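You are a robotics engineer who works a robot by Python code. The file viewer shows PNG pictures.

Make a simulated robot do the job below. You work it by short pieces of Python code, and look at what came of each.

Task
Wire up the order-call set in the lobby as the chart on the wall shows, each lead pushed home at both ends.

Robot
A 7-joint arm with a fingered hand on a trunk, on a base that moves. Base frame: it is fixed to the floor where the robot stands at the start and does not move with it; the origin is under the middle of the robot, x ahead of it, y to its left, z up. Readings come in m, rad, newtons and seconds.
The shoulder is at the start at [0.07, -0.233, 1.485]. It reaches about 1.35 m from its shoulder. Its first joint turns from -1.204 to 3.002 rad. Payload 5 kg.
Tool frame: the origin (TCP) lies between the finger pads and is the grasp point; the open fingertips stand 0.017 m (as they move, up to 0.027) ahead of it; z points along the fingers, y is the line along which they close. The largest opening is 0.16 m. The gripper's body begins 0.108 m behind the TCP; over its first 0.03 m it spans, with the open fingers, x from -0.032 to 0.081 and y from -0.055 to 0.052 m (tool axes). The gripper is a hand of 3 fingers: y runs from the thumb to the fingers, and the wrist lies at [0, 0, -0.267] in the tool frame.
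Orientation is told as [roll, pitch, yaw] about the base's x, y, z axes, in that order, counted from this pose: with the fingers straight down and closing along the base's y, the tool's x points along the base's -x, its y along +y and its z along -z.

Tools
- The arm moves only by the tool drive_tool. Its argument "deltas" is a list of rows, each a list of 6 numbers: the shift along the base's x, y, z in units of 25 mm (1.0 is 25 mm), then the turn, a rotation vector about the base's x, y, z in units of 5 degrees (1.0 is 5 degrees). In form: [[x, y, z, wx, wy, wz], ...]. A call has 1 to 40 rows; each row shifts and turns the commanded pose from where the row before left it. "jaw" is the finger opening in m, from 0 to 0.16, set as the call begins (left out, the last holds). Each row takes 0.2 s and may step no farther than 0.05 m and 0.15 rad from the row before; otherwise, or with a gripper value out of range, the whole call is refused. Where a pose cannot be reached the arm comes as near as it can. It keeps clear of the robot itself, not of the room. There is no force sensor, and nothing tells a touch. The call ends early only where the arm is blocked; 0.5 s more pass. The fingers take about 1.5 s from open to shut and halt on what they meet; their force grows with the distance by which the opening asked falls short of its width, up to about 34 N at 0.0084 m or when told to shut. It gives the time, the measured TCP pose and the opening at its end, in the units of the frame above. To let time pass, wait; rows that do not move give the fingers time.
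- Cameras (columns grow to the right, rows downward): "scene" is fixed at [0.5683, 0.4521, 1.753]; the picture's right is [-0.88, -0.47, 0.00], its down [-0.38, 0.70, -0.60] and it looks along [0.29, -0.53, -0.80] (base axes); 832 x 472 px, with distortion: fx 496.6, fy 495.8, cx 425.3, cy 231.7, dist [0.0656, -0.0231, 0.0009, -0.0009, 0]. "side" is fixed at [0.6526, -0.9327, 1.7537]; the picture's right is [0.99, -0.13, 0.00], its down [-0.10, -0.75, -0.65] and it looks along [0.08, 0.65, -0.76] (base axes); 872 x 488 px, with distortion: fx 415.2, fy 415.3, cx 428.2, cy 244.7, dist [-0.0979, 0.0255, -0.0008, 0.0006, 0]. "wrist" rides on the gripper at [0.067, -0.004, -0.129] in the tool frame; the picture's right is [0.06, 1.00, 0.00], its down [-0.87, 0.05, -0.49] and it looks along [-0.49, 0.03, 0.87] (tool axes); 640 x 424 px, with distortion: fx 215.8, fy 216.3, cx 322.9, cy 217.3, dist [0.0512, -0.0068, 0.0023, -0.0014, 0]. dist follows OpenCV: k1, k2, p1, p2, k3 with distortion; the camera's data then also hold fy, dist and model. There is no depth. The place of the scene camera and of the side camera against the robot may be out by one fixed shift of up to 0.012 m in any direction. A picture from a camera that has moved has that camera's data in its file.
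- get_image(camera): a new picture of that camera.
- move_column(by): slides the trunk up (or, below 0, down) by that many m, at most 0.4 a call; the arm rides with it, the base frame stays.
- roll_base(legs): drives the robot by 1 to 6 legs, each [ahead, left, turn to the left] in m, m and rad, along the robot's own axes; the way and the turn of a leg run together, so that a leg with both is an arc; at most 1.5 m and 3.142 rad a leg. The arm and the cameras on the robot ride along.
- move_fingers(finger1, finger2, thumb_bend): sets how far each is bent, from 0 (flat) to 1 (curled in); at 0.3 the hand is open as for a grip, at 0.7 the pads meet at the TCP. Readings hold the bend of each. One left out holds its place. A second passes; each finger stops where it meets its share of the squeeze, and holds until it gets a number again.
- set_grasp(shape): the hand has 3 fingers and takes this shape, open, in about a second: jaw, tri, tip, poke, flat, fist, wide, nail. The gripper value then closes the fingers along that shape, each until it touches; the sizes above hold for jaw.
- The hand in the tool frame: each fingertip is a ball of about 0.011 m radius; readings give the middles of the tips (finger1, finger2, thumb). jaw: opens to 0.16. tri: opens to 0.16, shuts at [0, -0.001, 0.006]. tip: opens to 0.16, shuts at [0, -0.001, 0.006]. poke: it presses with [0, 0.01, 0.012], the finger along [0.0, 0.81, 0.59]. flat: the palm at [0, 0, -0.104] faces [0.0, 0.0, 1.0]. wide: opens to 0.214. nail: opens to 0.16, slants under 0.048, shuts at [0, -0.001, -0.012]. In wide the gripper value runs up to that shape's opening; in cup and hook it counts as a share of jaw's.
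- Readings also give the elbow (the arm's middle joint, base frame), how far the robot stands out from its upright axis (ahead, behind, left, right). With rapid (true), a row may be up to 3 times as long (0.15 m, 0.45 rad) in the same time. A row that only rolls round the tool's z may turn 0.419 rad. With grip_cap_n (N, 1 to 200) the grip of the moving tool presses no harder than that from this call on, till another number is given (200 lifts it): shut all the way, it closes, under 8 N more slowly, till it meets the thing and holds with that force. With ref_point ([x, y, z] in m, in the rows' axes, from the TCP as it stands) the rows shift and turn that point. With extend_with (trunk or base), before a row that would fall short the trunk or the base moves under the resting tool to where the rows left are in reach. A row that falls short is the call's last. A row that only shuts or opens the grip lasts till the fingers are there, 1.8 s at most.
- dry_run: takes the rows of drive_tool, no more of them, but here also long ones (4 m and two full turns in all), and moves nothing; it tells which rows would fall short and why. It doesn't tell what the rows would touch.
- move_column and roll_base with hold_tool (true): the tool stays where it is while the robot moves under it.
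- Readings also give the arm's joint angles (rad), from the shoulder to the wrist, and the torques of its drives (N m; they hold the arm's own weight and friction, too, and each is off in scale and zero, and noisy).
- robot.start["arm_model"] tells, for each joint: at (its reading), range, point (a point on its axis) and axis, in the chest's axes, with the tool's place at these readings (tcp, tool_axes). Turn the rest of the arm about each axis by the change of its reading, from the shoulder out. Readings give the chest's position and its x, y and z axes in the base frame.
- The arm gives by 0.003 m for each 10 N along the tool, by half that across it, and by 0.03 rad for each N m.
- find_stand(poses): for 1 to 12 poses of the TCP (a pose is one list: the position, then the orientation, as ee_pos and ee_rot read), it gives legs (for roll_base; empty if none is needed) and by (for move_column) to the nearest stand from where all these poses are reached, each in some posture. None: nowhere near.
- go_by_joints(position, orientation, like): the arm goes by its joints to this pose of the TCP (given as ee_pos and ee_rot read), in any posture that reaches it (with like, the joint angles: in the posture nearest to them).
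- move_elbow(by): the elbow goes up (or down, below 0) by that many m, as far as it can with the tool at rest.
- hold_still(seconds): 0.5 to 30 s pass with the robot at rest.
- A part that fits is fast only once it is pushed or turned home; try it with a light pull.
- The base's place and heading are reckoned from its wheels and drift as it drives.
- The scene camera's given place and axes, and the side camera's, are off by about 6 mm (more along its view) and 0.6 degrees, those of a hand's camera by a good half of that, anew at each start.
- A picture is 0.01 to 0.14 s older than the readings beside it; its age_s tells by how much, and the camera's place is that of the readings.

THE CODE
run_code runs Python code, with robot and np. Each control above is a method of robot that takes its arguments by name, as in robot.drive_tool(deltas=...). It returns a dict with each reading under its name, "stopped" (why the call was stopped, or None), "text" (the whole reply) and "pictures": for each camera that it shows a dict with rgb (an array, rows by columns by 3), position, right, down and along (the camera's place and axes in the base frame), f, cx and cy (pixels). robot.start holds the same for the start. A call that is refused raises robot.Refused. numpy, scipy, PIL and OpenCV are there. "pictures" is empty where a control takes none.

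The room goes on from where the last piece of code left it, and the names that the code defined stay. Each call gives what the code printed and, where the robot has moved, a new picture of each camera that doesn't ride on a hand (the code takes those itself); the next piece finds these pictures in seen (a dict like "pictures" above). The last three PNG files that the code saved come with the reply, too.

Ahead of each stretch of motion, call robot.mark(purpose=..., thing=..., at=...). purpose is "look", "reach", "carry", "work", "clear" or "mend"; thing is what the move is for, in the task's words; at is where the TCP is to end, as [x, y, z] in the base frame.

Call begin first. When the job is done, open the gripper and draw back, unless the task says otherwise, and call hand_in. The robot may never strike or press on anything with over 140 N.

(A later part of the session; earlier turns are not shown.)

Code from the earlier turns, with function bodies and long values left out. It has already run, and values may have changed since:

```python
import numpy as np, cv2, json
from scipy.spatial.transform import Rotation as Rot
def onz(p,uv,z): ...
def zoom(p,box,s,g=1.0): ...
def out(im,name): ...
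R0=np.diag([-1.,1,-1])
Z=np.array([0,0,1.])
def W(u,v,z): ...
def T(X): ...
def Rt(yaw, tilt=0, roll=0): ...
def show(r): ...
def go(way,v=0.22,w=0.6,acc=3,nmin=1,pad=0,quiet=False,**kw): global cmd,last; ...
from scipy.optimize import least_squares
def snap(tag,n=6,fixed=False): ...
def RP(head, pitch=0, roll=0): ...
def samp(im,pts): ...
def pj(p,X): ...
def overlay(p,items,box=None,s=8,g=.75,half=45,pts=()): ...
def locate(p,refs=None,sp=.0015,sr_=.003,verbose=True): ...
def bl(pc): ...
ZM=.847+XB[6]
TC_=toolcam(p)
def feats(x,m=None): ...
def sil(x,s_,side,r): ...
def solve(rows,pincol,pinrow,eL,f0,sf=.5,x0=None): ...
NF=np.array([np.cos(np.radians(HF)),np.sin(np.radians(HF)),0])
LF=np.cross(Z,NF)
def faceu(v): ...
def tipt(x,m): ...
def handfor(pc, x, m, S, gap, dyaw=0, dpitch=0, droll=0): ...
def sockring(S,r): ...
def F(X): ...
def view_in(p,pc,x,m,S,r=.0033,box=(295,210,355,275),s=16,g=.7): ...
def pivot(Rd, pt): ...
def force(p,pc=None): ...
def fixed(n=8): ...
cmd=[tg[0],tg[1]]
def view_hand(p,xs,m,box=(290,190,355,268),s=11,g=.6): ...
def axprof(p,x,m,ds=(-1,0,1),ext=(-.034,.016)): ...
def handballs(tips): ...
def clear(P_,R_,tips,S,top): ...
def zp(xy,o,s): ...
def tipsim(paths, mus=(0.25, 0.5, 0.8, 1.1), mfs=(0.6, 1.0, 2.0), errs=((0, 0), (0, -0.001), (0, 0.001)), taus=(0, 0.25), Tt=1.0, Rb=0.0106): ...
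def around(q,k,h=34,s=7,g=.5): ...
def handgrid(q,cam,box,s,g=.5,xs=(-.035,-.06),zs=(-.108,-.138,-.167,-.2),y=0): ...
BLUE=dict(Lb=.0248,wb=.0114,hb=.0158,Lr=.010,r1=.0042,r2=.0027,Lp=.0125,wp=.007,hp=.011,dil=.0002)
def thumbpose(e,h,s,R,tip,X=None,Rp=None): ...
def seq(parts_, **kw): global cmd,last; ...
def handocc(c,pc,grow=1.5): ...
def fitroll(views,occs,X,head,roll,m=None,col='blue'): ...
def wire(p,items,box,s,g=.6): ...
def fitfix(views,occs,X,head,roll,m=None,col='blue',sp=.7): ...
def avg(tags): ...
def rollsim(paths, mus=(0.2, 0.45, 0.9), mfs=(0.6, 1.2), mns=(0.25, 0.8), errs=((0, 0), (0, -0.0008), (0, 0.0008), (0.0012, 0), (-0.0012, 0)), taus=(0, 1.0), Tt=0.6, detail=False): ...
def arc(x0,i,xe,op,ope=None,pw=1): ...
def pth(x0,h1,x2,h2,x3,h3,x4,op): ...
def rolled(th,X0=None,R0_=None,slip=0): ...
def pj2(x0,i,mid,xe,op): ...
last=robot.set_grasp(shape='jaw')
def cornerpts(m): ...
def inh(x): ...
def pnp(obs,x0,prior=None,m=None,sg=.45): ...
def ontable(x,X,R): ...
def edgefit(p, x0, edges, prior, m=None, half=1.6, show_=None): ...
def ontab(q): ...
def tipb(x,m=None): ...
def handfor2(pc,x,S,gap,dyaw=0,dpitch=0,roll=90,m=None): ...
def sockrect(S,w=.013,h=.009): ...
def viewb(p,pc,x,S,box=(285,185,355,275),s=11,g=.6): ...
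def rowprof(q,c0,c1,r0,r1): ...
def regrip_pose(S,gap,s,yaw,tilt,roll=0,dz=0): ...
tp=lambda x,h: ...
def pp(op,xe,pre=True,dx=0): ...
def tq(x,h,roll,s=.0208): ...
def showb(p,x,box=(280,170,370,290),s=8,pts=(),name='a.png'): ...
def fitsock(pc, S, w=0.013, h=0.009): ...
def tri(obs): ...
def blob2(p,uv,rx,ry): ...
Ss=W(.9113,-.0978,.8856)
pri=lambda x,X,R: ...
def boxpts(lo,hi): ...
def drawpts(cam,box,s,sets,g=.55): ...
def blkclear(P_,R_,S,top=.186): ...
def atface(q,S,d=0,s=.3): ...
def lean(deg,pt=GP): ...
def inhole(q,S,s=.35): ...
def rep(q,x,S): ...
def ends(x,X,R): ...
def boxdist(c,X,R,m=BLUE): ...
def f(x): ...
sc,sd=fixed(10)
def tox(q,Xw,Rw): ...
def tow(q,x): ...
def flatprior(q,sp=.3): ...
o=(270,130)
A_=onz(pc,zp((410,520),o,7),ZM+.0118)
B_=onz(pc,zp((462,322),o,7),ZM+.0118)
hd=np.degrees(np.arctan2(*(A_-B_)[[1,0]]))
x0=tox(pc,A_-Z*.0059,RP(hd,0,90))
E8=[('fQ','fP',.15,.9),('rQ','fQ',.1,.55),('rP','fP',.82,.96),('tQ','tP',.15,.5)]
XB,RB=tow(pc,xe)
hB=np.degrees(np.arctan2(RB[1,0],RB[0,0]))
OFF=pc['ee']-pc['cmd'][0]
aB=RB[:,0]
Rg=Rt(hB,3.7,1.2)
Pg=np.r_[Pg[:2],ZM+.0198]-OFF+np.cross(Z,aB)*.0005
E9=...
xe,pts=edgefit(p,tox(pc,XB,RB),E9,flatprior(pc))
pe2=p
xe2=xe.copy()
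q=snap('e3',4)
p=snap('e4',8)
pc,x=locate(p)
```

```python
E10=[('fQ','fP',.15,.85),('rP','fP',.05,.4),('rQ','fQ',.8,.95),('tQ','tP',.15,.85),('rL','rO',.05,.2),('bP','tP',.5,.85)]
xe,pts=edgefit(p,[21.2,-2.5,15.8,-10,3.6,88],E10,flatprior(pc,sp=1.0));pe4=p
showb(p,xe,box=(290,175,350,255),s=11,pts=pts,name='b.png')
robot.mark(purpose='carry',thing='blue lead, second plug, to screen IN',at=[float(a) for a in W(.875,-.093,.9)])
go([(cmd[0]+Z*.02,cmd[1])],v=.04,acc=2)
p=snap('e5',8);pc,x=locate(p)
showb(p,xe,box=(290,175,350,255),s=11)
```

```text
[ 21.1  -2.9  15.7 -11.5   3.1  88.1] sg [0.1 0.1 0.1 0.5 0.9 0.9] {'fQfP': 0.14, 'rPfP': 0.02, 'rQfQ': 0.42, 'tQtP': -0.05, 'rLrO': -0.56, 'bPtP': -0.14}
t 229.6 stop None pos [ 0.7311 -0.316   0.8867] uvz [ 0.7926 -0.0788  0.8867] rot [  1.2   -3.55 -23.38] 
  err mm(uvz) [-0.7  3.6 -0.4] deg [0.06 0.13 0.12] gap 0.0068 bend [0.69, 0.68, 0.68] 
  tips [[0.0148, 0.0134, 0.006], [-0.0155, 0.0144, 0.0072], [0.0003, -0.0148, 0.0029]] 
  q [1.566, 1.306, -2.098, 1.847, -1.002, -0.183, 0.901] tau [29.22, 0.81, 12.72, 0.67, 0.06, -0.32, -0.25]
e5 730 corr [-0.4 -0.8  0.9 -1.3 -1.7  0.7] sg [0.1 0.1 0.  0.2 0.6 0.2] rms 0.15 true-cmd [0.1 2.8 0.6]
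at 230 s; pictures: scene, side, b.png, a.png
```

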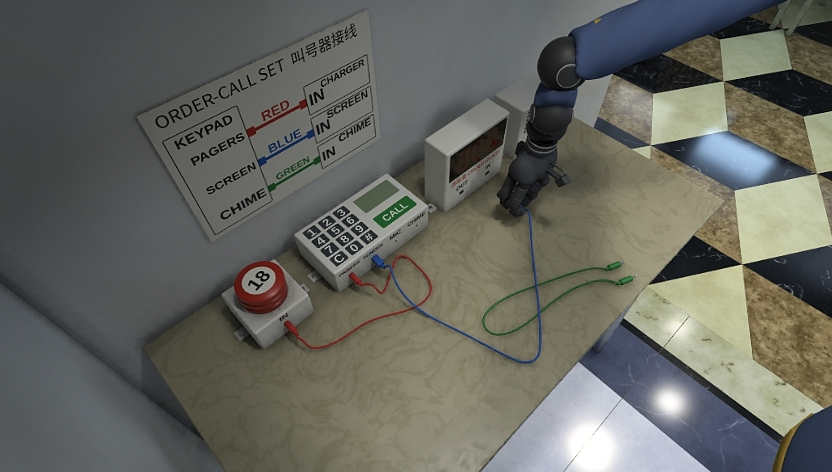

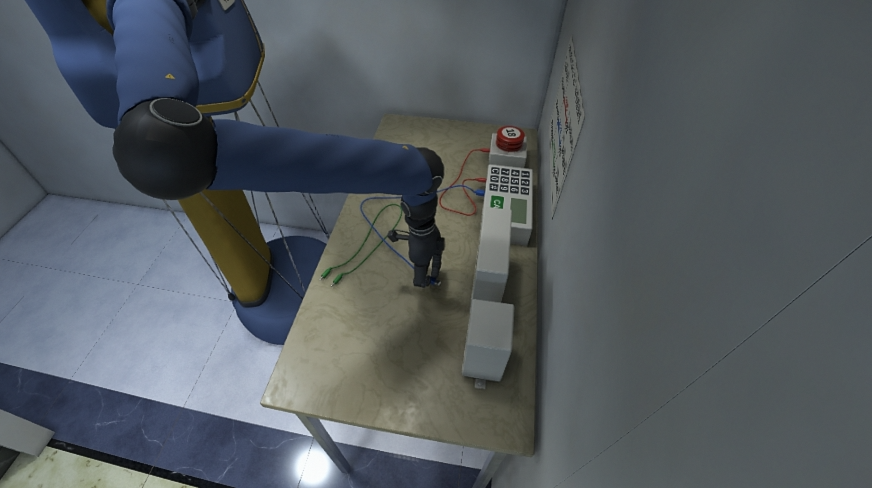

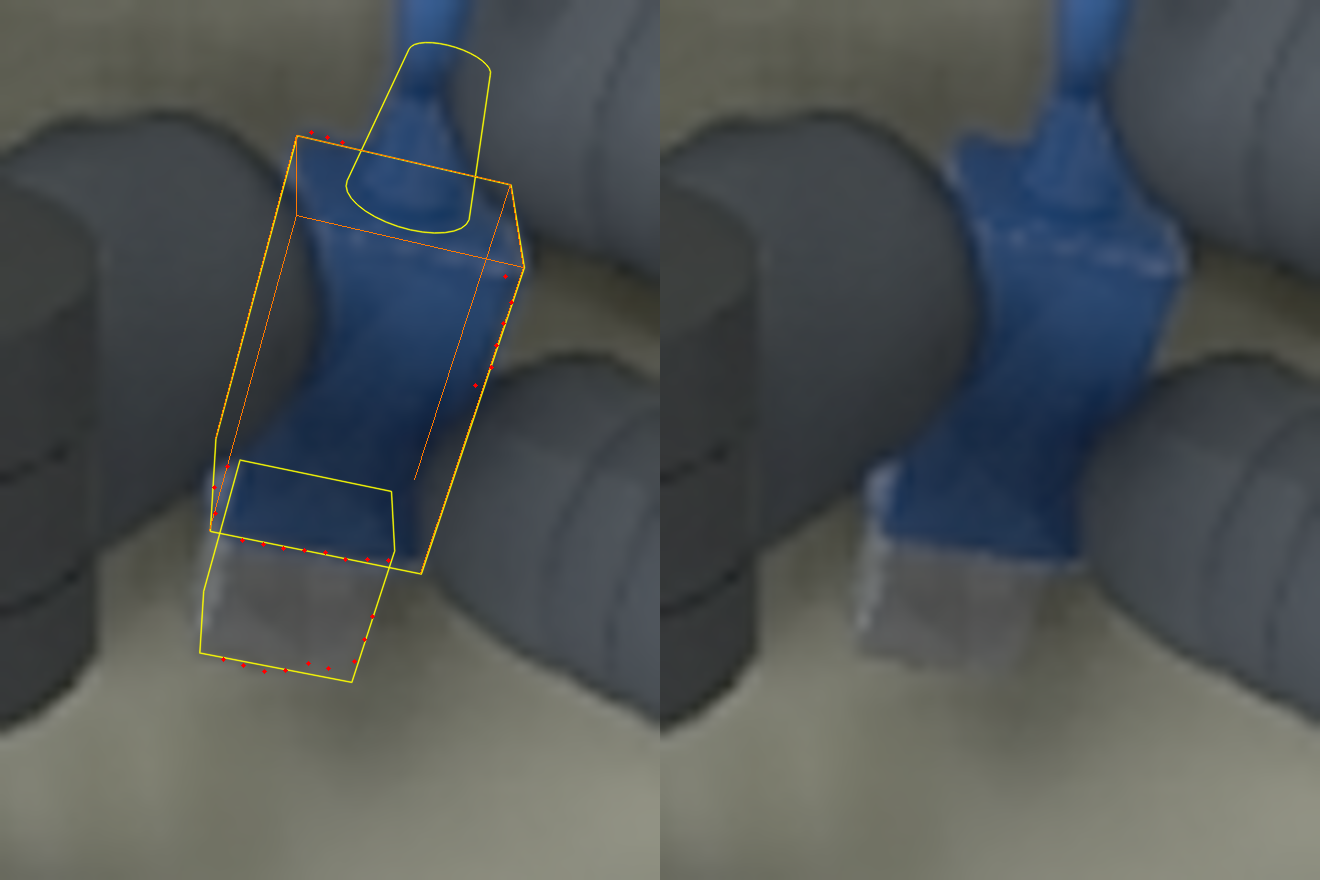

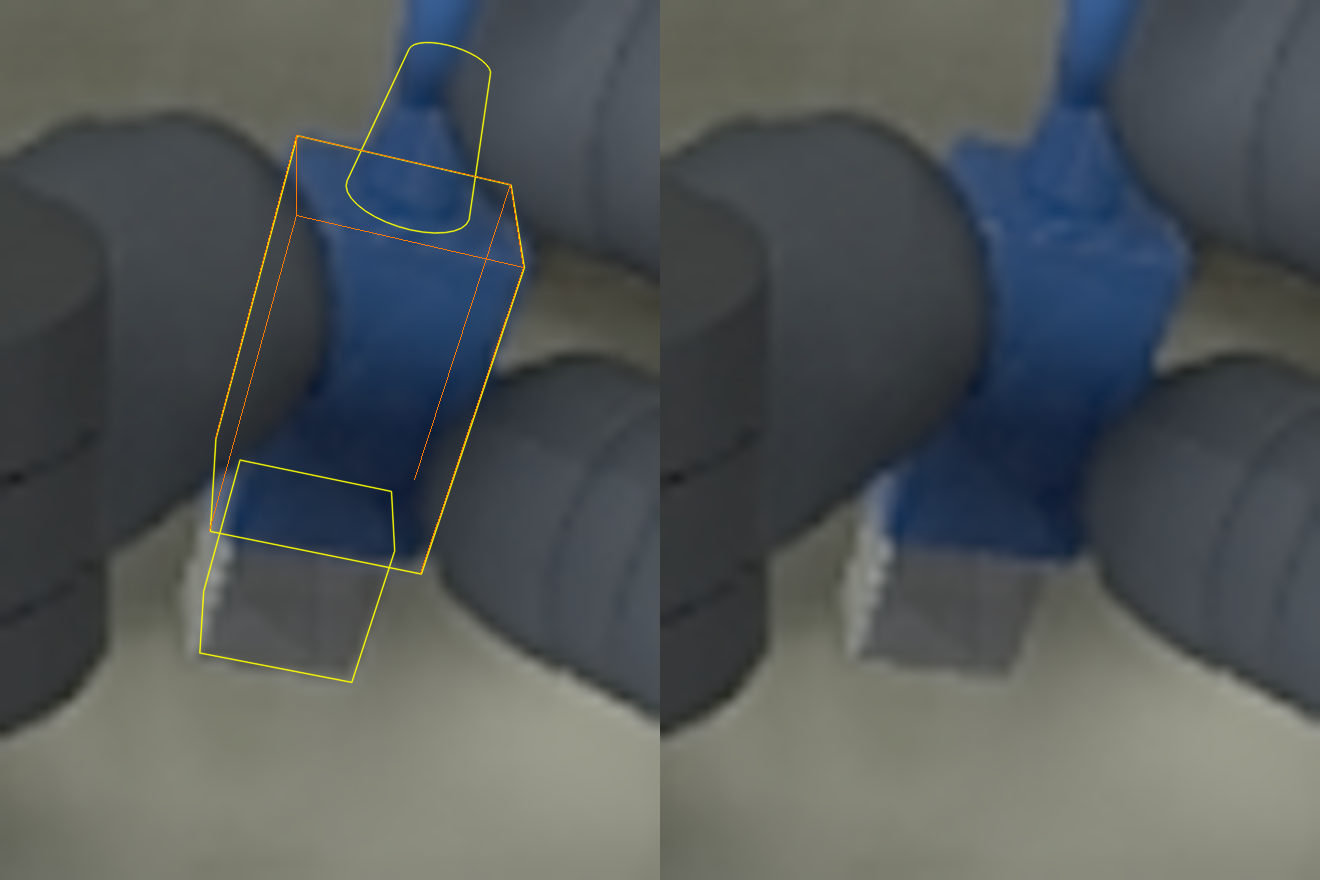

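```python
def edgeline(p,A,B,ch,half=2.5,sign=0,step=1.):
    A=np.array(A,float);B=np.array(B,float);L=np.linalg.norm(B-A);d=(B-A)/L;n=np.array([-d[1],d[0]]);ds=np.arange(-half-1,half+1.01,.1);P=[]
    for t in np.arange(0,L+.01,step):
        pr=samp(p['f32'],A+d*t+ds[:,None]*n)@np.array(ch,float);g=pr[20:]-pr[:-20];g=g*sign if sign else np.abs(g)
        w_=np.clip(g-.5*g.max(),0,None);P.append(A+d*t+n*(w_@ds[10:-10])/w_.sum())
    P=np.array(P);s=(P-A)@d;e=(P-A)@n;k,c=np.polyfit(s,e,1)
    return P,np.degrees(np.arctan2(d[1],d[0])+np.arctan(k)),np.std(e-k*s-c)
D=cornerpts(BLUE);D.update({'b'+k[1]:D[k]*[0,1,1] for k in list(D) if k[0]=='t'})
def lines(p,x,spec):
    X,R=inh(x);res=[]
    for a,b,t0,t1,ch in spec:
        A,B=pj(TC_,X+R@D[a]),pj(TC_,X+R@D[b]);P,ang,sd_=edgeline(p,A+(B-A)*t0,A+(B-A)*t1,ch,half=1.8)
        n=np.array([-(B-A)[1],(B-A)[0]]);n/=np.linalg.norm(n)
        res.append((a,b,P));print('  ',a,b,'dang',round(ang-np.degrees(np.arctan2(*(B-A)[::-1])),1),'off',((P-A)@n).mean().round(2),'sd',sd_.round(2),len(P))
    return res
BR=(-1,0,1);RG=(1,1,0)
SP=[('fQ','fP',.2,.75,RG),('fQ','fP',.2,.75,BR),('tQ','tP',.15,.85,RG),('rP','fP',.08,.38,BR),('bP','tP',.45,.9,RG)]
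print('e2');lines(pe2,xe2,SP)
xe5=np.array([21.2,-2.7,16.2,-11,3.5,80.])
print('e5');r=lines(p,xe5,SP+[('bL','tL',.5,.9,RG),('bQ','tQ',.45,.9,RG)])
showb(p,xe5,box=(295,180,345,245),s=14,pts=np.vstack([a[2] for a in r]))
```

```text
e2
   fQ fP dang -0.7 off 0.26 sd 0.05 11
   fQ fP dang -0.1 off 0.29 sd 0.03 11
   tQ tP dang -2.3 off 0.03 sd 0.25 10
   rP fP dang 0.3 off -0.4 sd 0.04 9
   bP tP dang 14.4 off -0.16 sd 0.56 6
e5
   fQ fP dang 0.1 off 0.38 sd 0.08 11
   fQ fP dang 1.4 off 0.67 sd 0.02 11
   tQ tP dang 0.3 off 0.59 sd 0.08 10
   rP fP dang 2.8 off 0.1 sd 0.03 9
   bP tP dang 3.1 off 0.41 sd 0.1 6
   bL tL dang -8.5 off -0.6 sd 0.2 5
   bQ tQ dang 0.9 off 1.2 sd 0.08 6
at 230 s; pictures: a.png
```

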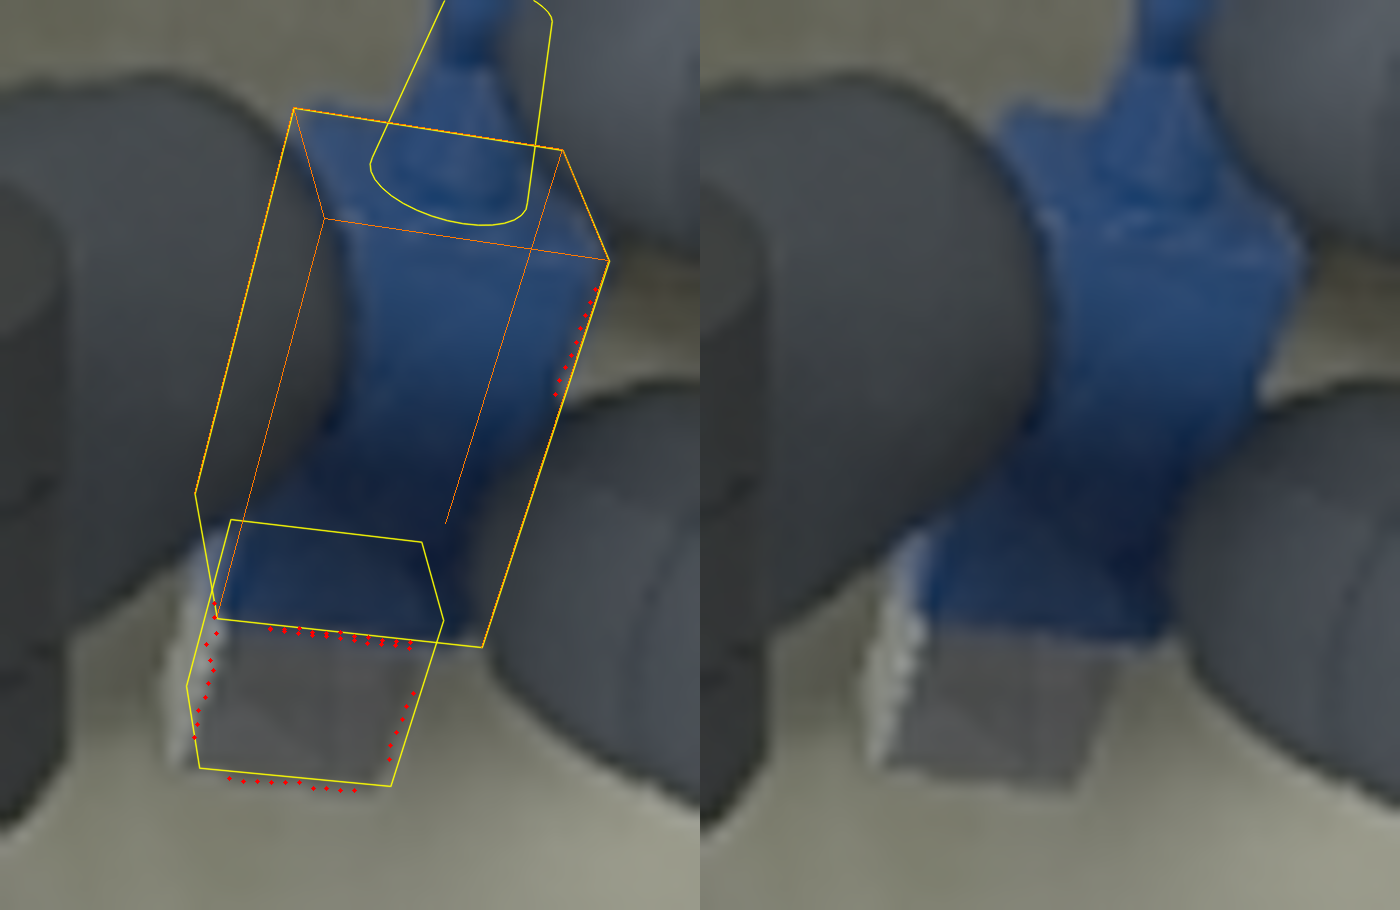

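```python
def fitlines(p,x0,spec,prior,its=3):
    x=np.array(x0,float)
    for it in range(its):
        X,R=inh(x);O=[]
        for a,b,t0,t1,ch,sg,bias,s in spec:
            A,B=pj(TC_,X+R@D[a]),pj(TC_,X+R@D[b]);O.append(edgeline(p,A+(B-A)*t0,A+(B-A)*t1,ch,half=1.5,sign=sg)[0])
        def f(x):
            X,R=inh(x);r=[]
            for (a,b,t0,t1,ch,sg,bias,s),P in zip(spec,O):
                A,B=pj(TC_,X+R@D[a]),pj(TC_,X+R@D[b]);n=np.array([-(B-A)[1],(B-A)[0]]);r.append(((P-A)@n/np.linalg.norm(n)-bias)/s)
            return np.r_[np.concatenate(r),prior(x)]
        r=least_squares(f,x);x=r.x
    i=0;rs={}
    for sp_,P in zip(spec,O): rs[sp_[0]+sp_[1]]=float((r.fun[i:i+len(P)].mean()*sp_[7]).round(2));i+=len(P)
    print(x.round(1),'sg',np.sqrt(np.diag(np.linalg.inv(r.jac.T@r.jac))).round(1),rs);return x,np.vstack(O)
SP2=[('fQ','fP',.2,.75,RG,0,.26,.3),('fQ','fP',.2,.75,BR,0,.35,.4),('tQ','tP',.15,.85,RG,0,.1,.4),('rP','fP',.08,.38,BR,0,-.4,.4),('bP','tP',.45,.9,RG,0,-.1,.4),('rL','rO',.08,.22,BR,0,-.4,.4),('bQ','tQ',.45,.9,RG,1,-.3,.6)]
xe,pts=fitlines(p,xe5,SP2,lambda x:[(x[2]-16.)/.15,(x[4]-3.5)/.7])
showb(p,xe,box=(295,180,345,245),s=14,pts=pts,name='b.png')
P_,R_=handfor2(pc,xe,Ss,.0035,0,2.5);OFF=pc['ee']-cmd[0]
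print(Rot.from_matrix(R_@R0.T).as_euler('ZXY',degrees=True),blkclear(P_,R_,Ss))
```

```text
[ 21.3  -3.2  16.  -11.6   2.9  83.4] sg [0.1 0.1 0.1 0.3 0.5 1.8] {'fQfP': 0.07, 'tQtP': 0.12, 'rPfP': -0.01, 'bPtP': -0.2, 'rLrO': -0.12, 'bQtQ': 0.5}
[-5.7052  5.3938 -6.6208] 0.7
at 230 s; pictures: b.png
```

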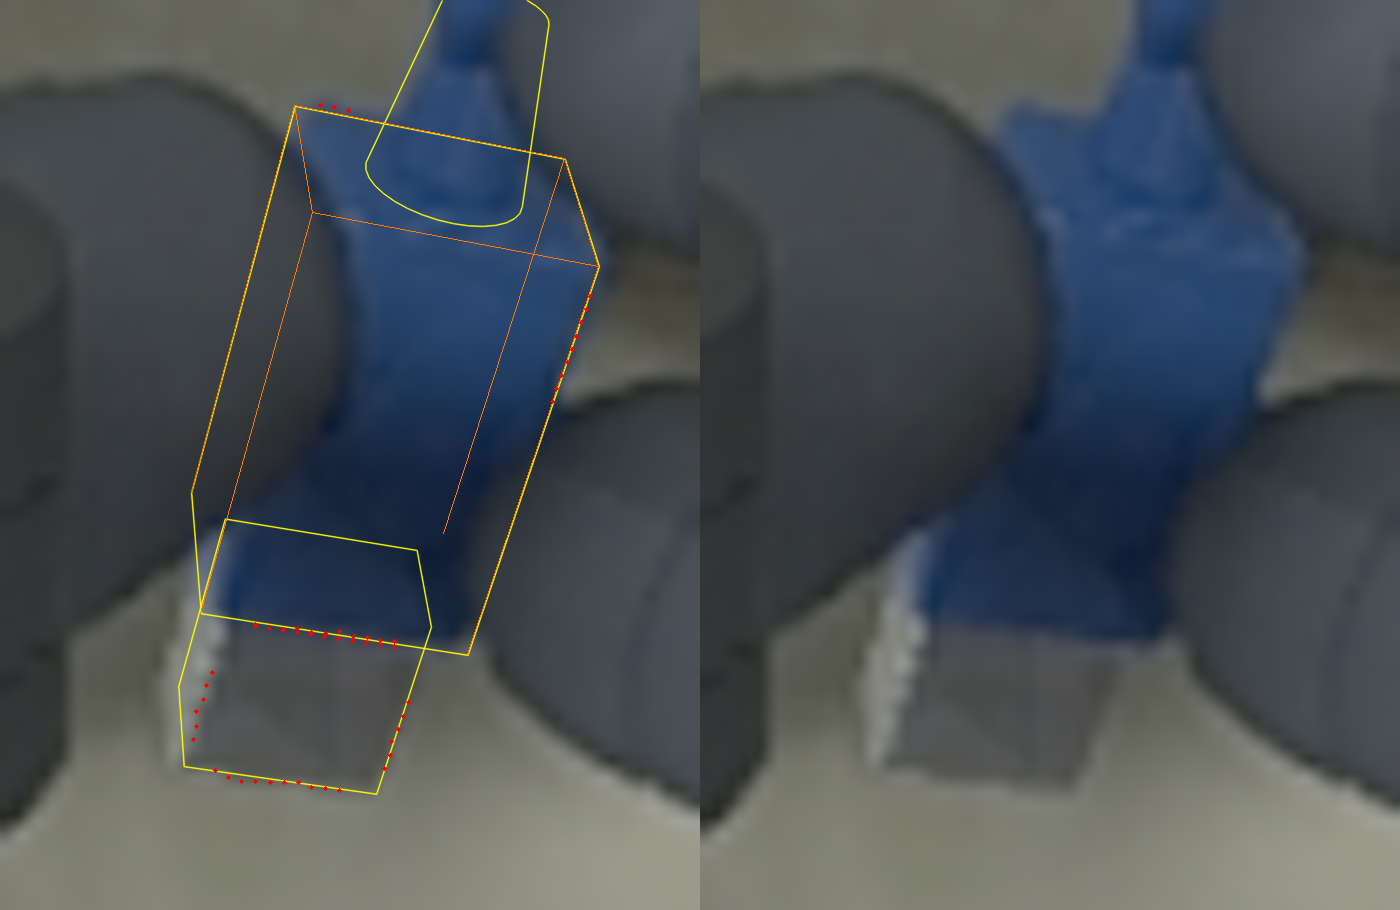

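```python
BLUE.update(hp=.012,wp=.0078)
D=cornerpts(BLUE);D.update({'b'+k[1]:D[k]*[0,1,1] for k in list(D) if k[0]=='t'})
xe=np.array([21.4,-3.3,16.,-12.,3.2,80.3])
P_,R_=handfor2(pc,xe,Ss,.0035,0,2.8)
print(Rot.from_matrix(R_@R0.T).as_euler('ZXY',degrees=True),blkclear(P_,R_,Ss))
go([(P_-NF*.022,R_),(P_,R_)],v=.06,w=.3,acc=3)
p=snap('e6',8);pc,x=locate(p);tau0=np.array(last['joint torques'])
viewb(p,pc,xe,Ss,box=(292,185,345,255),s=13)
print(p['f32'][229:247,302:329].mean(2).round(0).astype(int))
```

```text
[-5.0685  8.2424 -7.9608] 2.4
t 232.1 stop None pos [ 0.8018 -0.3633  0.898 ] uvz [ 0.8743 -0.1023  0.898 ] rot [ 8.31 -7.68 -6.59] 
  err mm(uvz) [0.8 2.  0.3] deg [ 0.01  0.2  -0.37] gap 0.0068 bend [0.69, 0.68, 0.68] 
  tips [[0.0148, 0.0134, 0.006], [-0.0155, 0.0144, 0.0072], [-0.0001, -0.014, 0.0044]] 
  q [1.62, 1.304, -2.133, 1.66, -0.874, 0.038, 0.443] tau [31.35, -1.45, 13.63, -1.44, 0.57, -0.16, -0.3]
e6 425 corr [-0.9  0.5  0.5  3.1  0.9  3.6] sg [0.1 0.1 0.1 0.7 1.2 0.6] rms 0.12 true-cmd [0.5 2.2 0.8]
tip - socket (n,l,z) mm [-2.96 -0.65  0.05] yaw,pitch down,roll [-0.3 -2.5 90.1]
[[72 70 61 47 62 73 72 56 42 41 37 37 38 38 38 38 37 42 42 42 43 37 45 56 56 54 54]
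 [71 72 64 40 52 76 67 46 40 40 41 38 34 36 37 36 36 39 39 40 40 40 53 55 55 57 55]
 [70 71 66 43 36 78 66 45 42 42 41 42 36 34 35 34 34 38 38 38 37 41 54 53 54 55 54]
 [71 70 66 49 26 78 58 40 40 40 39 39 40 36 33 32 32 36 36 36 35 45 52 52 52 51 53]
 [73 72 69 55 21 78 52 39 38 39 38 37 39 40 36 32 30 35 33 35 35 47 50 50 50 50 52]
 [73 71 69 58 25 62 41 38 38 38 38 39 40 41 40 39 31 33 34 36 38 50 48 49 49 50 52]
 [72 71 70 61 32 14 16 34 37 27 30 31 33 35 38 35 39 40 36 36 39 47 45 46 47 48 50]
 [69 68 67 61 42  4  4  5  6  7  7  9 11 17 25 20 24 26 29 28 38 46 47 48 48 49 52]
 [65 64 63 58 44  5  3  6  5  7  6  4  4  3  5  6 10 11 13 13 35 50 50 49 50 49 52]
 [66 65 65 60 48 22 16 10  6  4  3  2  2  1  2  4  9 11 10 10 29 47 52 51 49 49 52]
 [65 64 63 61 54 51 50 48 49 44 41 33 27 21 16 14 15 15 15 13 25 40 51 51 52 52 53]
 [65 63 61 58 57 55 54 51 51 48 48 46 45 42 39 38 37 34 34 30 32 36 46 48 49 52 54]
 [65 63 62 61 60 58 56 54 51 50 48 45 45 44 42 43 43 45 44 42 40 40 43 46 49 52 53]
 [64 63 63 61 61 58 56 55 53 53 50 47 46 45 44 42 42 43 43 42 42 41 42 44 48 51 52]
 [64 64 62 60 61 59 58 56 54 53 50 47 47 45 45 41 41 42 42 41 40 40 42 44 47 50 54]
 [66 66 64 62 61 59 57 56 56 55 51 48 47 46 45 43 43 45 43 42 41 39 42 44 46 49 55]
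 [65 65 64 61 60 58 56 54 53 52 50 47 47 46 46 44 45 48 46 42 41 40 42 44 46 49 55]
 [63 61 61 57 56 54 53 53 51 51 48 46 46 45 43 43 44 46 45 42 39 39 42 46 49 50 52]]
at 232 s; pictures: scene, side, a.png
```

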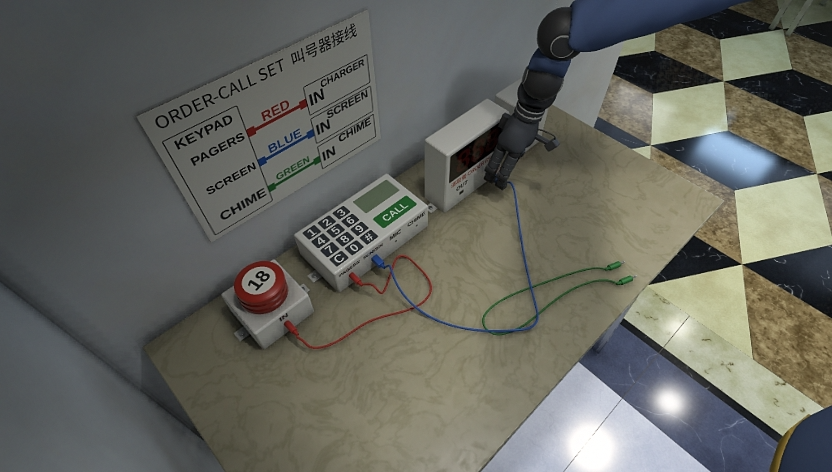

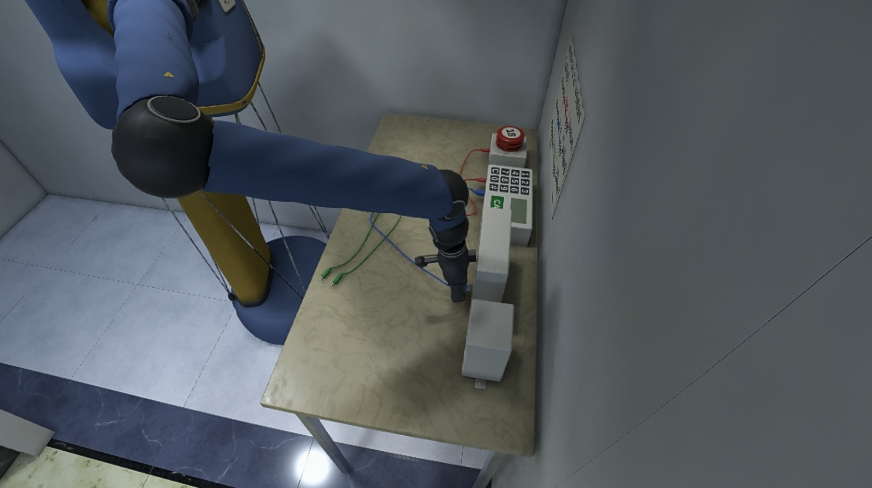

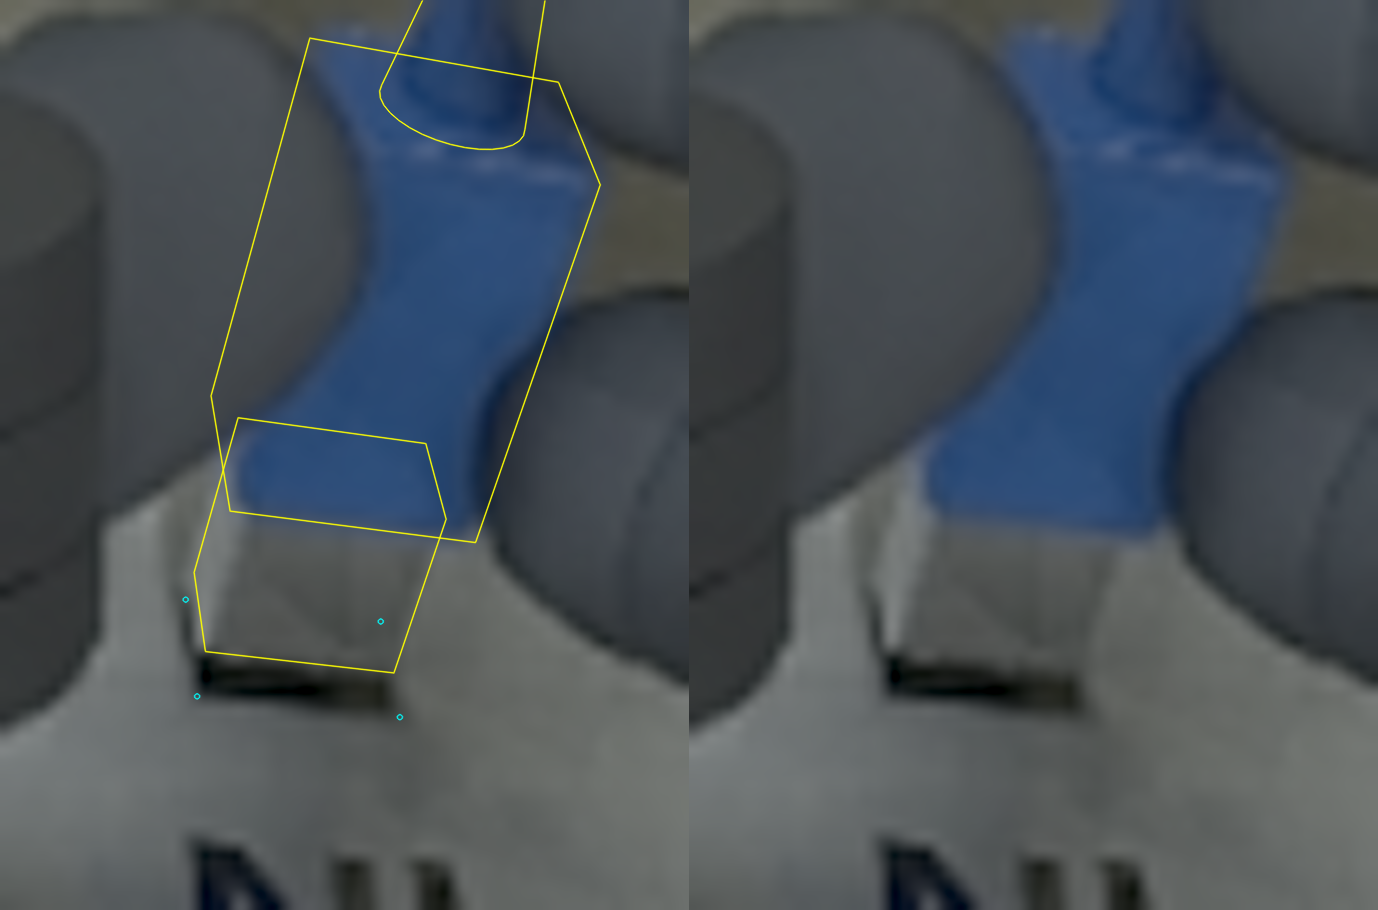

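```python
robot.mark(purpose='work',thing='blue lead, second plug, into screen IN',at=[float(a) for a in cmd[0]+NF*.009])
P_,R_=pivot(Rot.from_rotvec(NF*np.radians(1.5)).as_matrix(),tipb(xe))
go([(P_+LF*.0009+NF*.0019,R_)],v=.006,w=.06,acc=1)
p=snap('e7',8);pc,x=locate(p);print((np.array(last['joint torques'])-tau0).round(2))
viewb(p,pc,xe,Ss,box=(292,185,345,255),s=13)
print(p['f32'][227:243,302:329].mean(2).round(0).astype(int))
```

```text
t 233.1 stop None pos [ 0.8043 -0.3619  0.8981] uvz [ 0.8763 -0.1002  0.8981] rot [ 9.91 -7.68 -6.7 ] 
  err mm(uvz) [0.9 3.6 0.5] deg [ 0.16  0.47 -0.26] gap 0.0068 bend [0.69, 0.68, 0.68] 
  tips [[0.0148, 0.0134, 0.006], [-0.0155, 0.0144, 0.0072], [-0.0001, -0.014, 0.0044]] 
  q [1.613, 1.307, -2.128, 1.648, -0.86, 0.066, 0.436] tau [30.58, -1.72, 13.55, -1.93, 0.7, -0.25, -0.21]
e7 420 corr [-1.  -0.7 -0.   1.  -2.   1.6] sg [0.1 0.1 0.1 0.7 1.1 0.5] rms 0.12 true-cmd [1.  2.4 0.5]
[-0.77 -0.27 -0.08 -0.49  0.13 -0.09  0.09]
tip - socket (n,l,z) mm [-0.68  0.61 -0.31] yaw,pitch down,roll [-0.4 -2.4 91.6]
[[68 71 62 54 53 65 67 67 48 36 39 38 37 38 38 38 39 43 43 44 40 36 38 47 49 47 47]
 [67 67 56 49 56 65 68 57 41 37 35 34 34 35 34 35 36 41 41 41 38 32 38 47 49 46 48]
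 [67 66 49 28 48 66 66 52 38 37 31 30 30 31 32 33 32 38 37 37 36 30 38 45 46 44 46]
 [62 63 51 20 35 70 62 42 35 35 35 32 28 28 30 31 30 35 33 33 32 32 42 44 44 46 45]
 [58 61 56 24 22 71 61 40 38 37 37 37 31 27 29 29 28 33 31 31 30 33 44 43 43 44 44]
 [60 61 58 30 19 73 54 36 36 35 35 35 35 30 27 26 26 31 30 30 29 36 43 42 43 42 42]
 [63 62 58 37 15 74 48 35 35 33 33 33 33 34 31 26 25 30 28 30 29 36 39 39 40 42 44]
 [63 61 58 42 15 59 36 34 35 34 34 33 35 35 35 34 28 29 30 32 31 34 36 39 41 43 45]
 [64 61 59 44 12 13 12 29 32 22 25 27 28 32 34 32 37 36 34 33 31 35 36 38 40 41 44]
 [63 61 60 49 27 17 14 10  8  4  2  5  6 14 21 17 19 21 26 30 29 35 37 40 42 43 47]
 [64 62 61 55 48 44 42 36 34 30 30 26 21 19 16 13  9  7 11 16 28 38 38 40 41 43 47]
 [64 63 63 58 56 53 50 49 48 47 43 40 39 36 34 33 30 27 29 30 27 36 40 44 42 43 47]
 [63 62 61 57 55 52 50 48 46 44 43 41 39 38 37 36 34 34 34 36 35 37 41 44 45 48 50]
 [61 61 60 56 55 52 49 48 46 45 43 42 40 39 36 35 33 33 33 35 35 37 39 42 43 45 46]
 [61 60 59 57 57 55 53 51 48 47 46 44 43 40 37 36 36 36 36 38 36 37 38 39 41 42 44]
 [61 59 59 57 56 56 54 52 50 50 48 47 45 42 41 38 36 36 35 36 36 36 36 37 37 39 42]]
at 233 s; pictures: scene, side, a.png
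```

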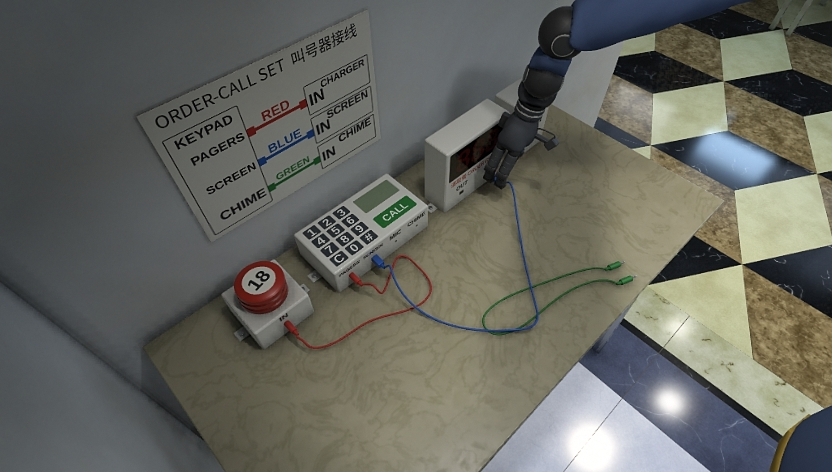

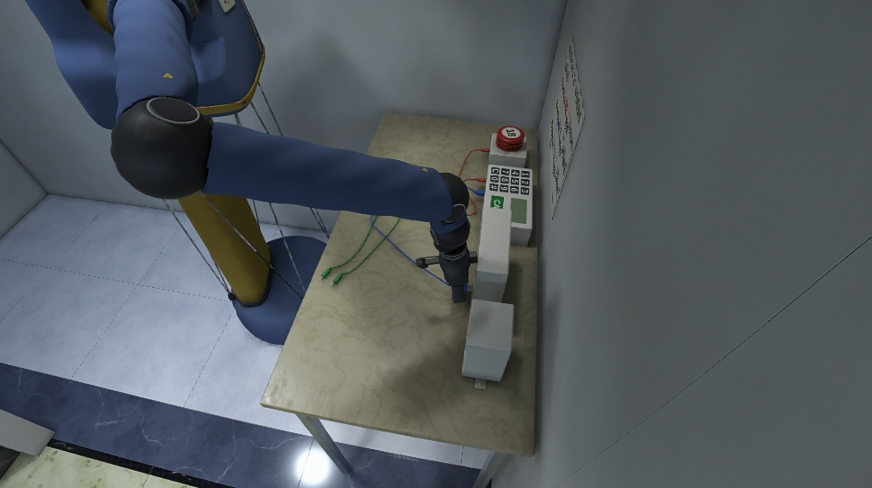

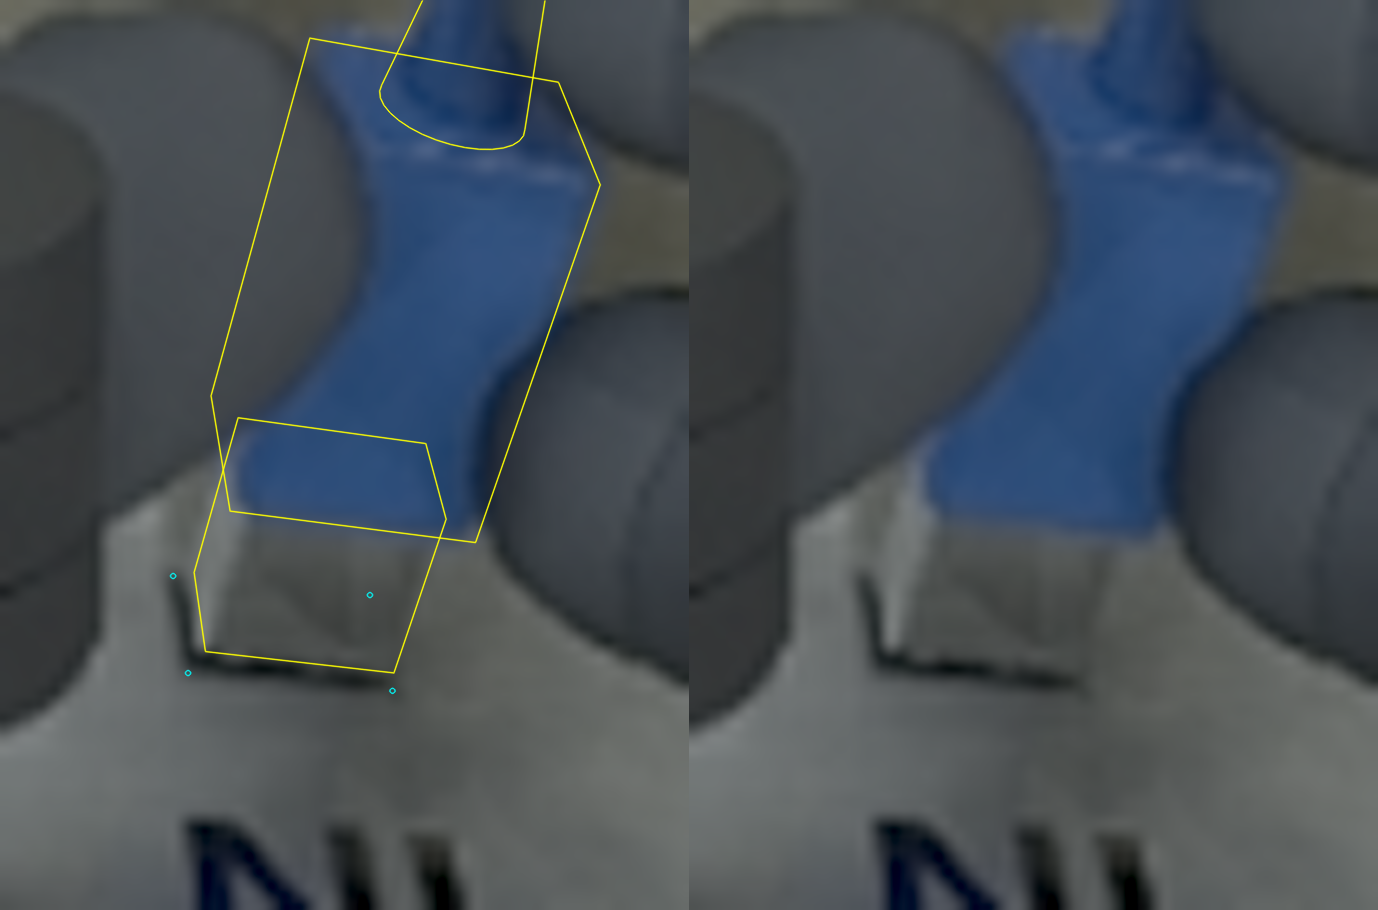

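```python
tau0=np.array(last['joint torques'])
go([(cmd[0]+NF*.003+Z*.0002,cmd[1])],v=.005,acc=1)
p=snap('e8',8);pc,x=locate(p);print((np.array(last['joint torques'])-tau0).round(2))
viewb(p,pc,xe,Ss,box=(292,185,345,255),s=13)
print(p['f32'][224:240,302:329].mean(2).round(0).astype(int))
```

```text
t 234.0 stop None pos [ 0.8059 -0.3627  0.8991] uvz [ 0.878  -0.1005  0.8991] rot [ 9.91 -7.68 -6.7 ] 
  err mm(uvz) [-0.4  3.3  1.3] deg [ 0.16  0.47 -0.26] gap 0.0067 bend [0.69, 0.68, 0.68] 
  tips [[0.0148, 0.0134, 0.006], [-0.0155, 0.0144, 0.0072], [-0.0001, -0.014, 0.0044]] 
  q [1.613, 1.304, -2.126, 1.642, -0.86, 0.068, 0.435] tau [30.82, -1.85, 13.68, -1.83, 0.71, -0.21, -0.2]
e8 421 corr [-0.5 -0.9 -0.7  0.6 -1.6  1.6] sg [0.1 0.1 0.1 0.7 1.2 0.5] rms 0.11 true-cmd [0.1 2.3 0.6]
[ 0.24 -0.13  0.13  0.1   0.01  0.04  0.01]
tip - socket (n,l,z) mm [1.57 0.25 0.04] yaw,pitch down,roll [-0.4 -2.4 91.6]
[[21 21 21 20 20 19 20 23 26 25 25 33 47 56 59 37 17 18 20 20 21 21 22 22 22 24 25]
 [21 20 20 20 20 19 18 22 24 23 38 52 56 53 54 45 21 18 20 22 22 22 22 23 23 24 25]
 [21 21 20 20 19 19 16 22 32 51 54 55 56 57 56 54 24 18 21 22 23 23 22 23 24 24 26]
 [21 20 21 20 19 16 19 27 37 40 38 38 41 45 46 47 36 19 21 22 23 23 23 24 24 25 27]
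 [20 21 20 19 19 18 19 15 13 14 13 13 16 19 20 24 27 18 21 22 23 23 24 24 25 25 28]
 [20 21 18 16 18 19 19 15 12 14 14 13 14 14 13 13 16 16 19 21 24 24 25 25 25 25 28]
 [20 17 16 19 19 18 19 16 14 15 14 13 14 14 13 12 14 17 16 19 22 23 25 25 26 26 28]
 [16 18 19 19 18 19 19 17 15 15 15 14 15 14 14 13 13 15 15 17 20 22 24 24 26 27 28]
 [20 20 20 20 20 20 20 17 14 13 14 14 15 14 14 14 12 13 15 16 22 22 21 23 24 25 28]
 [21 20 20 20 20 20 20 15 13 12 13 13 13 14 14 14 12 12 13 14 28 33 23 20 22 24 27]
 [21 20 21 20 20 20 22 30 25 20 17 14 13 13 13 13 11 11 11 11 18 39 41 24 18 20 24]
 [20 21 20 20 20 18 33 62 64 63 62 60 54 51 44 36 30 24 20 18 17 35 45 42 29 22 20]
 [21 21 21 20 18 20 51 68 71 71 70 68 66 62 56 52 49 47 43 42 40 38 43 43 42 39 31]
 [21 21 21 20 18 38 59 63 66 66 66 64 64 61 57 54 52 50 47 47 45 44 44 44 45 44 42]
 [21 21 20 18 27 57 60 64 68 67 67 65 63 61 57 53 51 49 45 44 43 42 41 42 43 45 44]
 [20 20 20 25 47 59 59 64 65 65 65 63 63 61 56 51 49 47 44 43 40 39 40 42 44 45 45]]
at 235 s; pictures: scene, side, a.png
```

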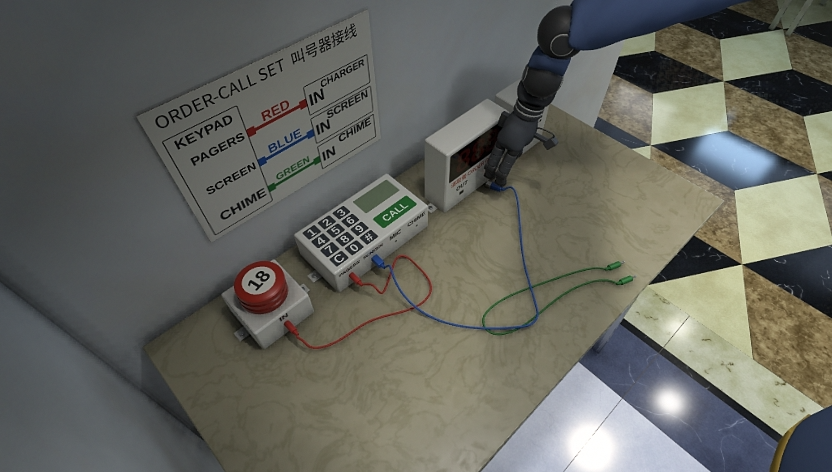

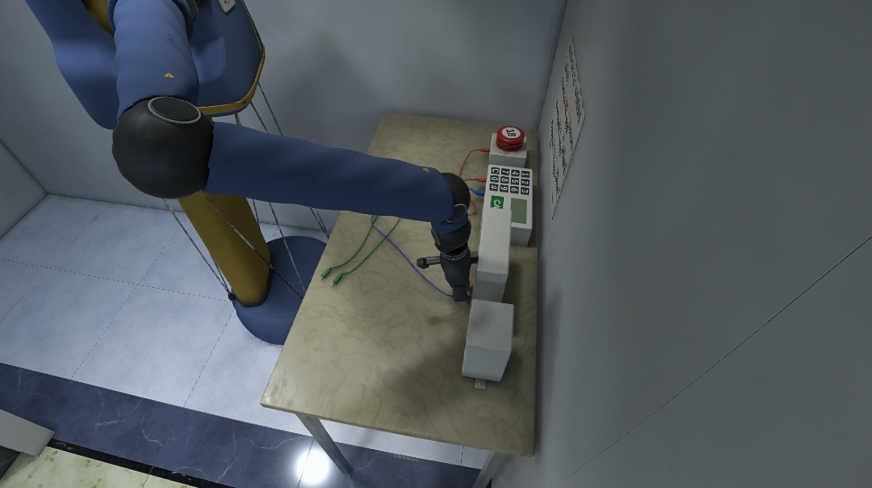

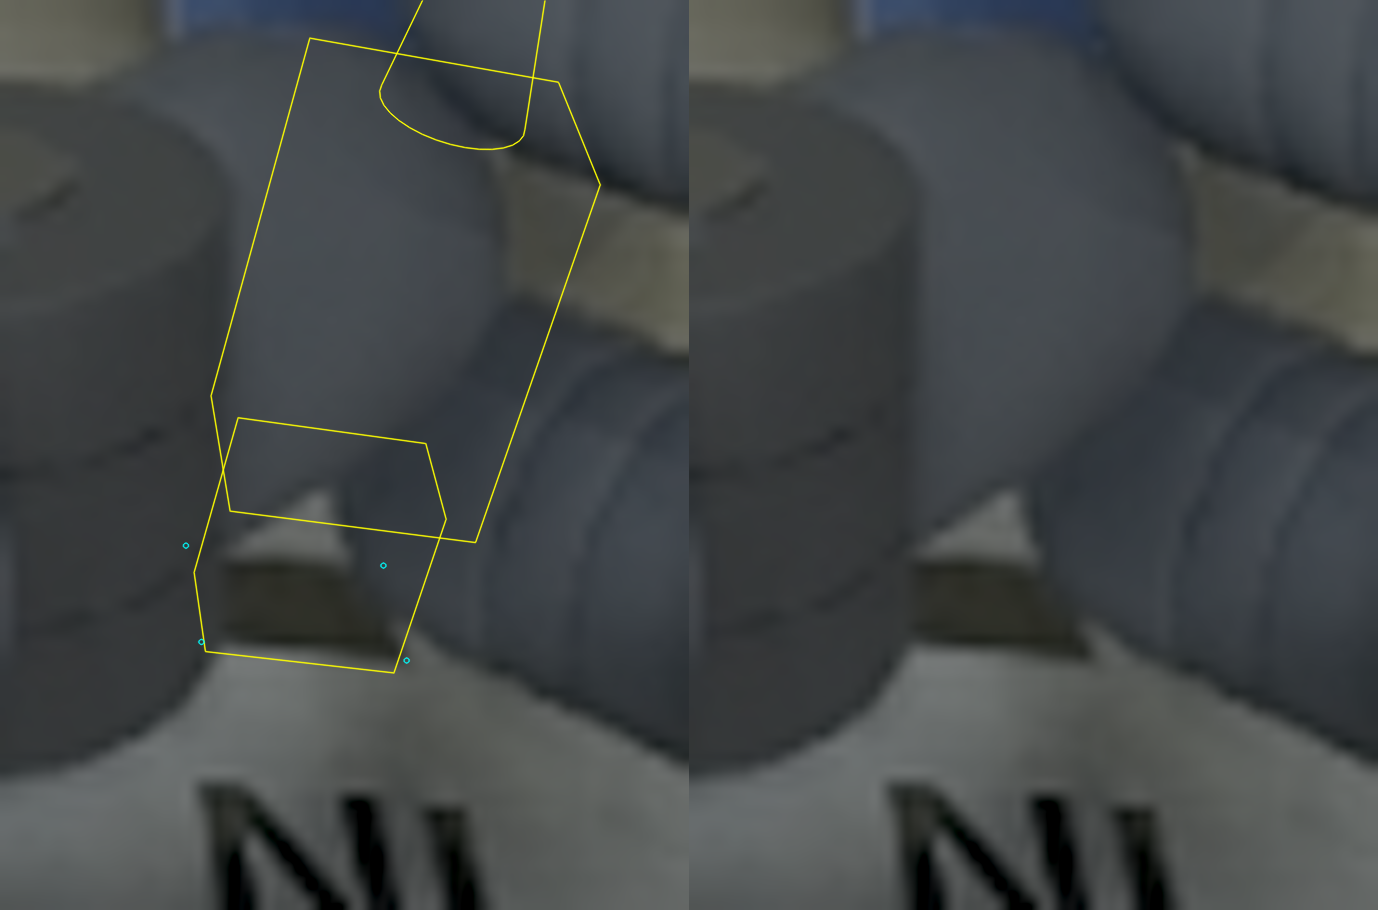

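```python
last=robot.hold_still(seconds=.5);show(last)
p=snap('e9',8,True);pc,x=locate(p)
sc,sd=fixed(10)
out(np.hstack([zoom(p,(250,100,400,260),5,.5),cv2.resize(zoom(sd,(435,272,485,322),12,.5),(800,800))]),'a.png')
out(zoom(sc,(465,155,535,225),12,.5),'b.png')
```

```text
t 235.3 stop None pos [ 0.806  -0.3627  0.8991] uvz [ 0.8781 -0.1005  0.8991] rot [ 9.91 -7.68 -6.7 ] 
  err mm(uvz) [-0.3  3.3  1.3] deg [ 0.16  0.47 -0.26] gap 0.0002 bend [0.71, 0.72, 0.72] 
  tips [[0.0155, 0.0071, 0.0052], [-0.0145, 0.005, 0.0054], [-0.0003, -0.0064, 0.0024]] 
  q [1.613, 1.304, -2.126, 1.642, -0.86, 0.068, 0.435] tau [31.01, -1.48, 13.51, -1.24, 0.72, -0.07, -0.23]
e9 443 corr [-0.6 -0.9 -0.6  0.5 -1.5  1.9] sg [0.1 0.1 0.1 0.7 1.1 0.5] rms 0.12 true-cmd [0.2 2.3 0.7]
at 235 s; pictures: scene, side, a.png, b.png
```

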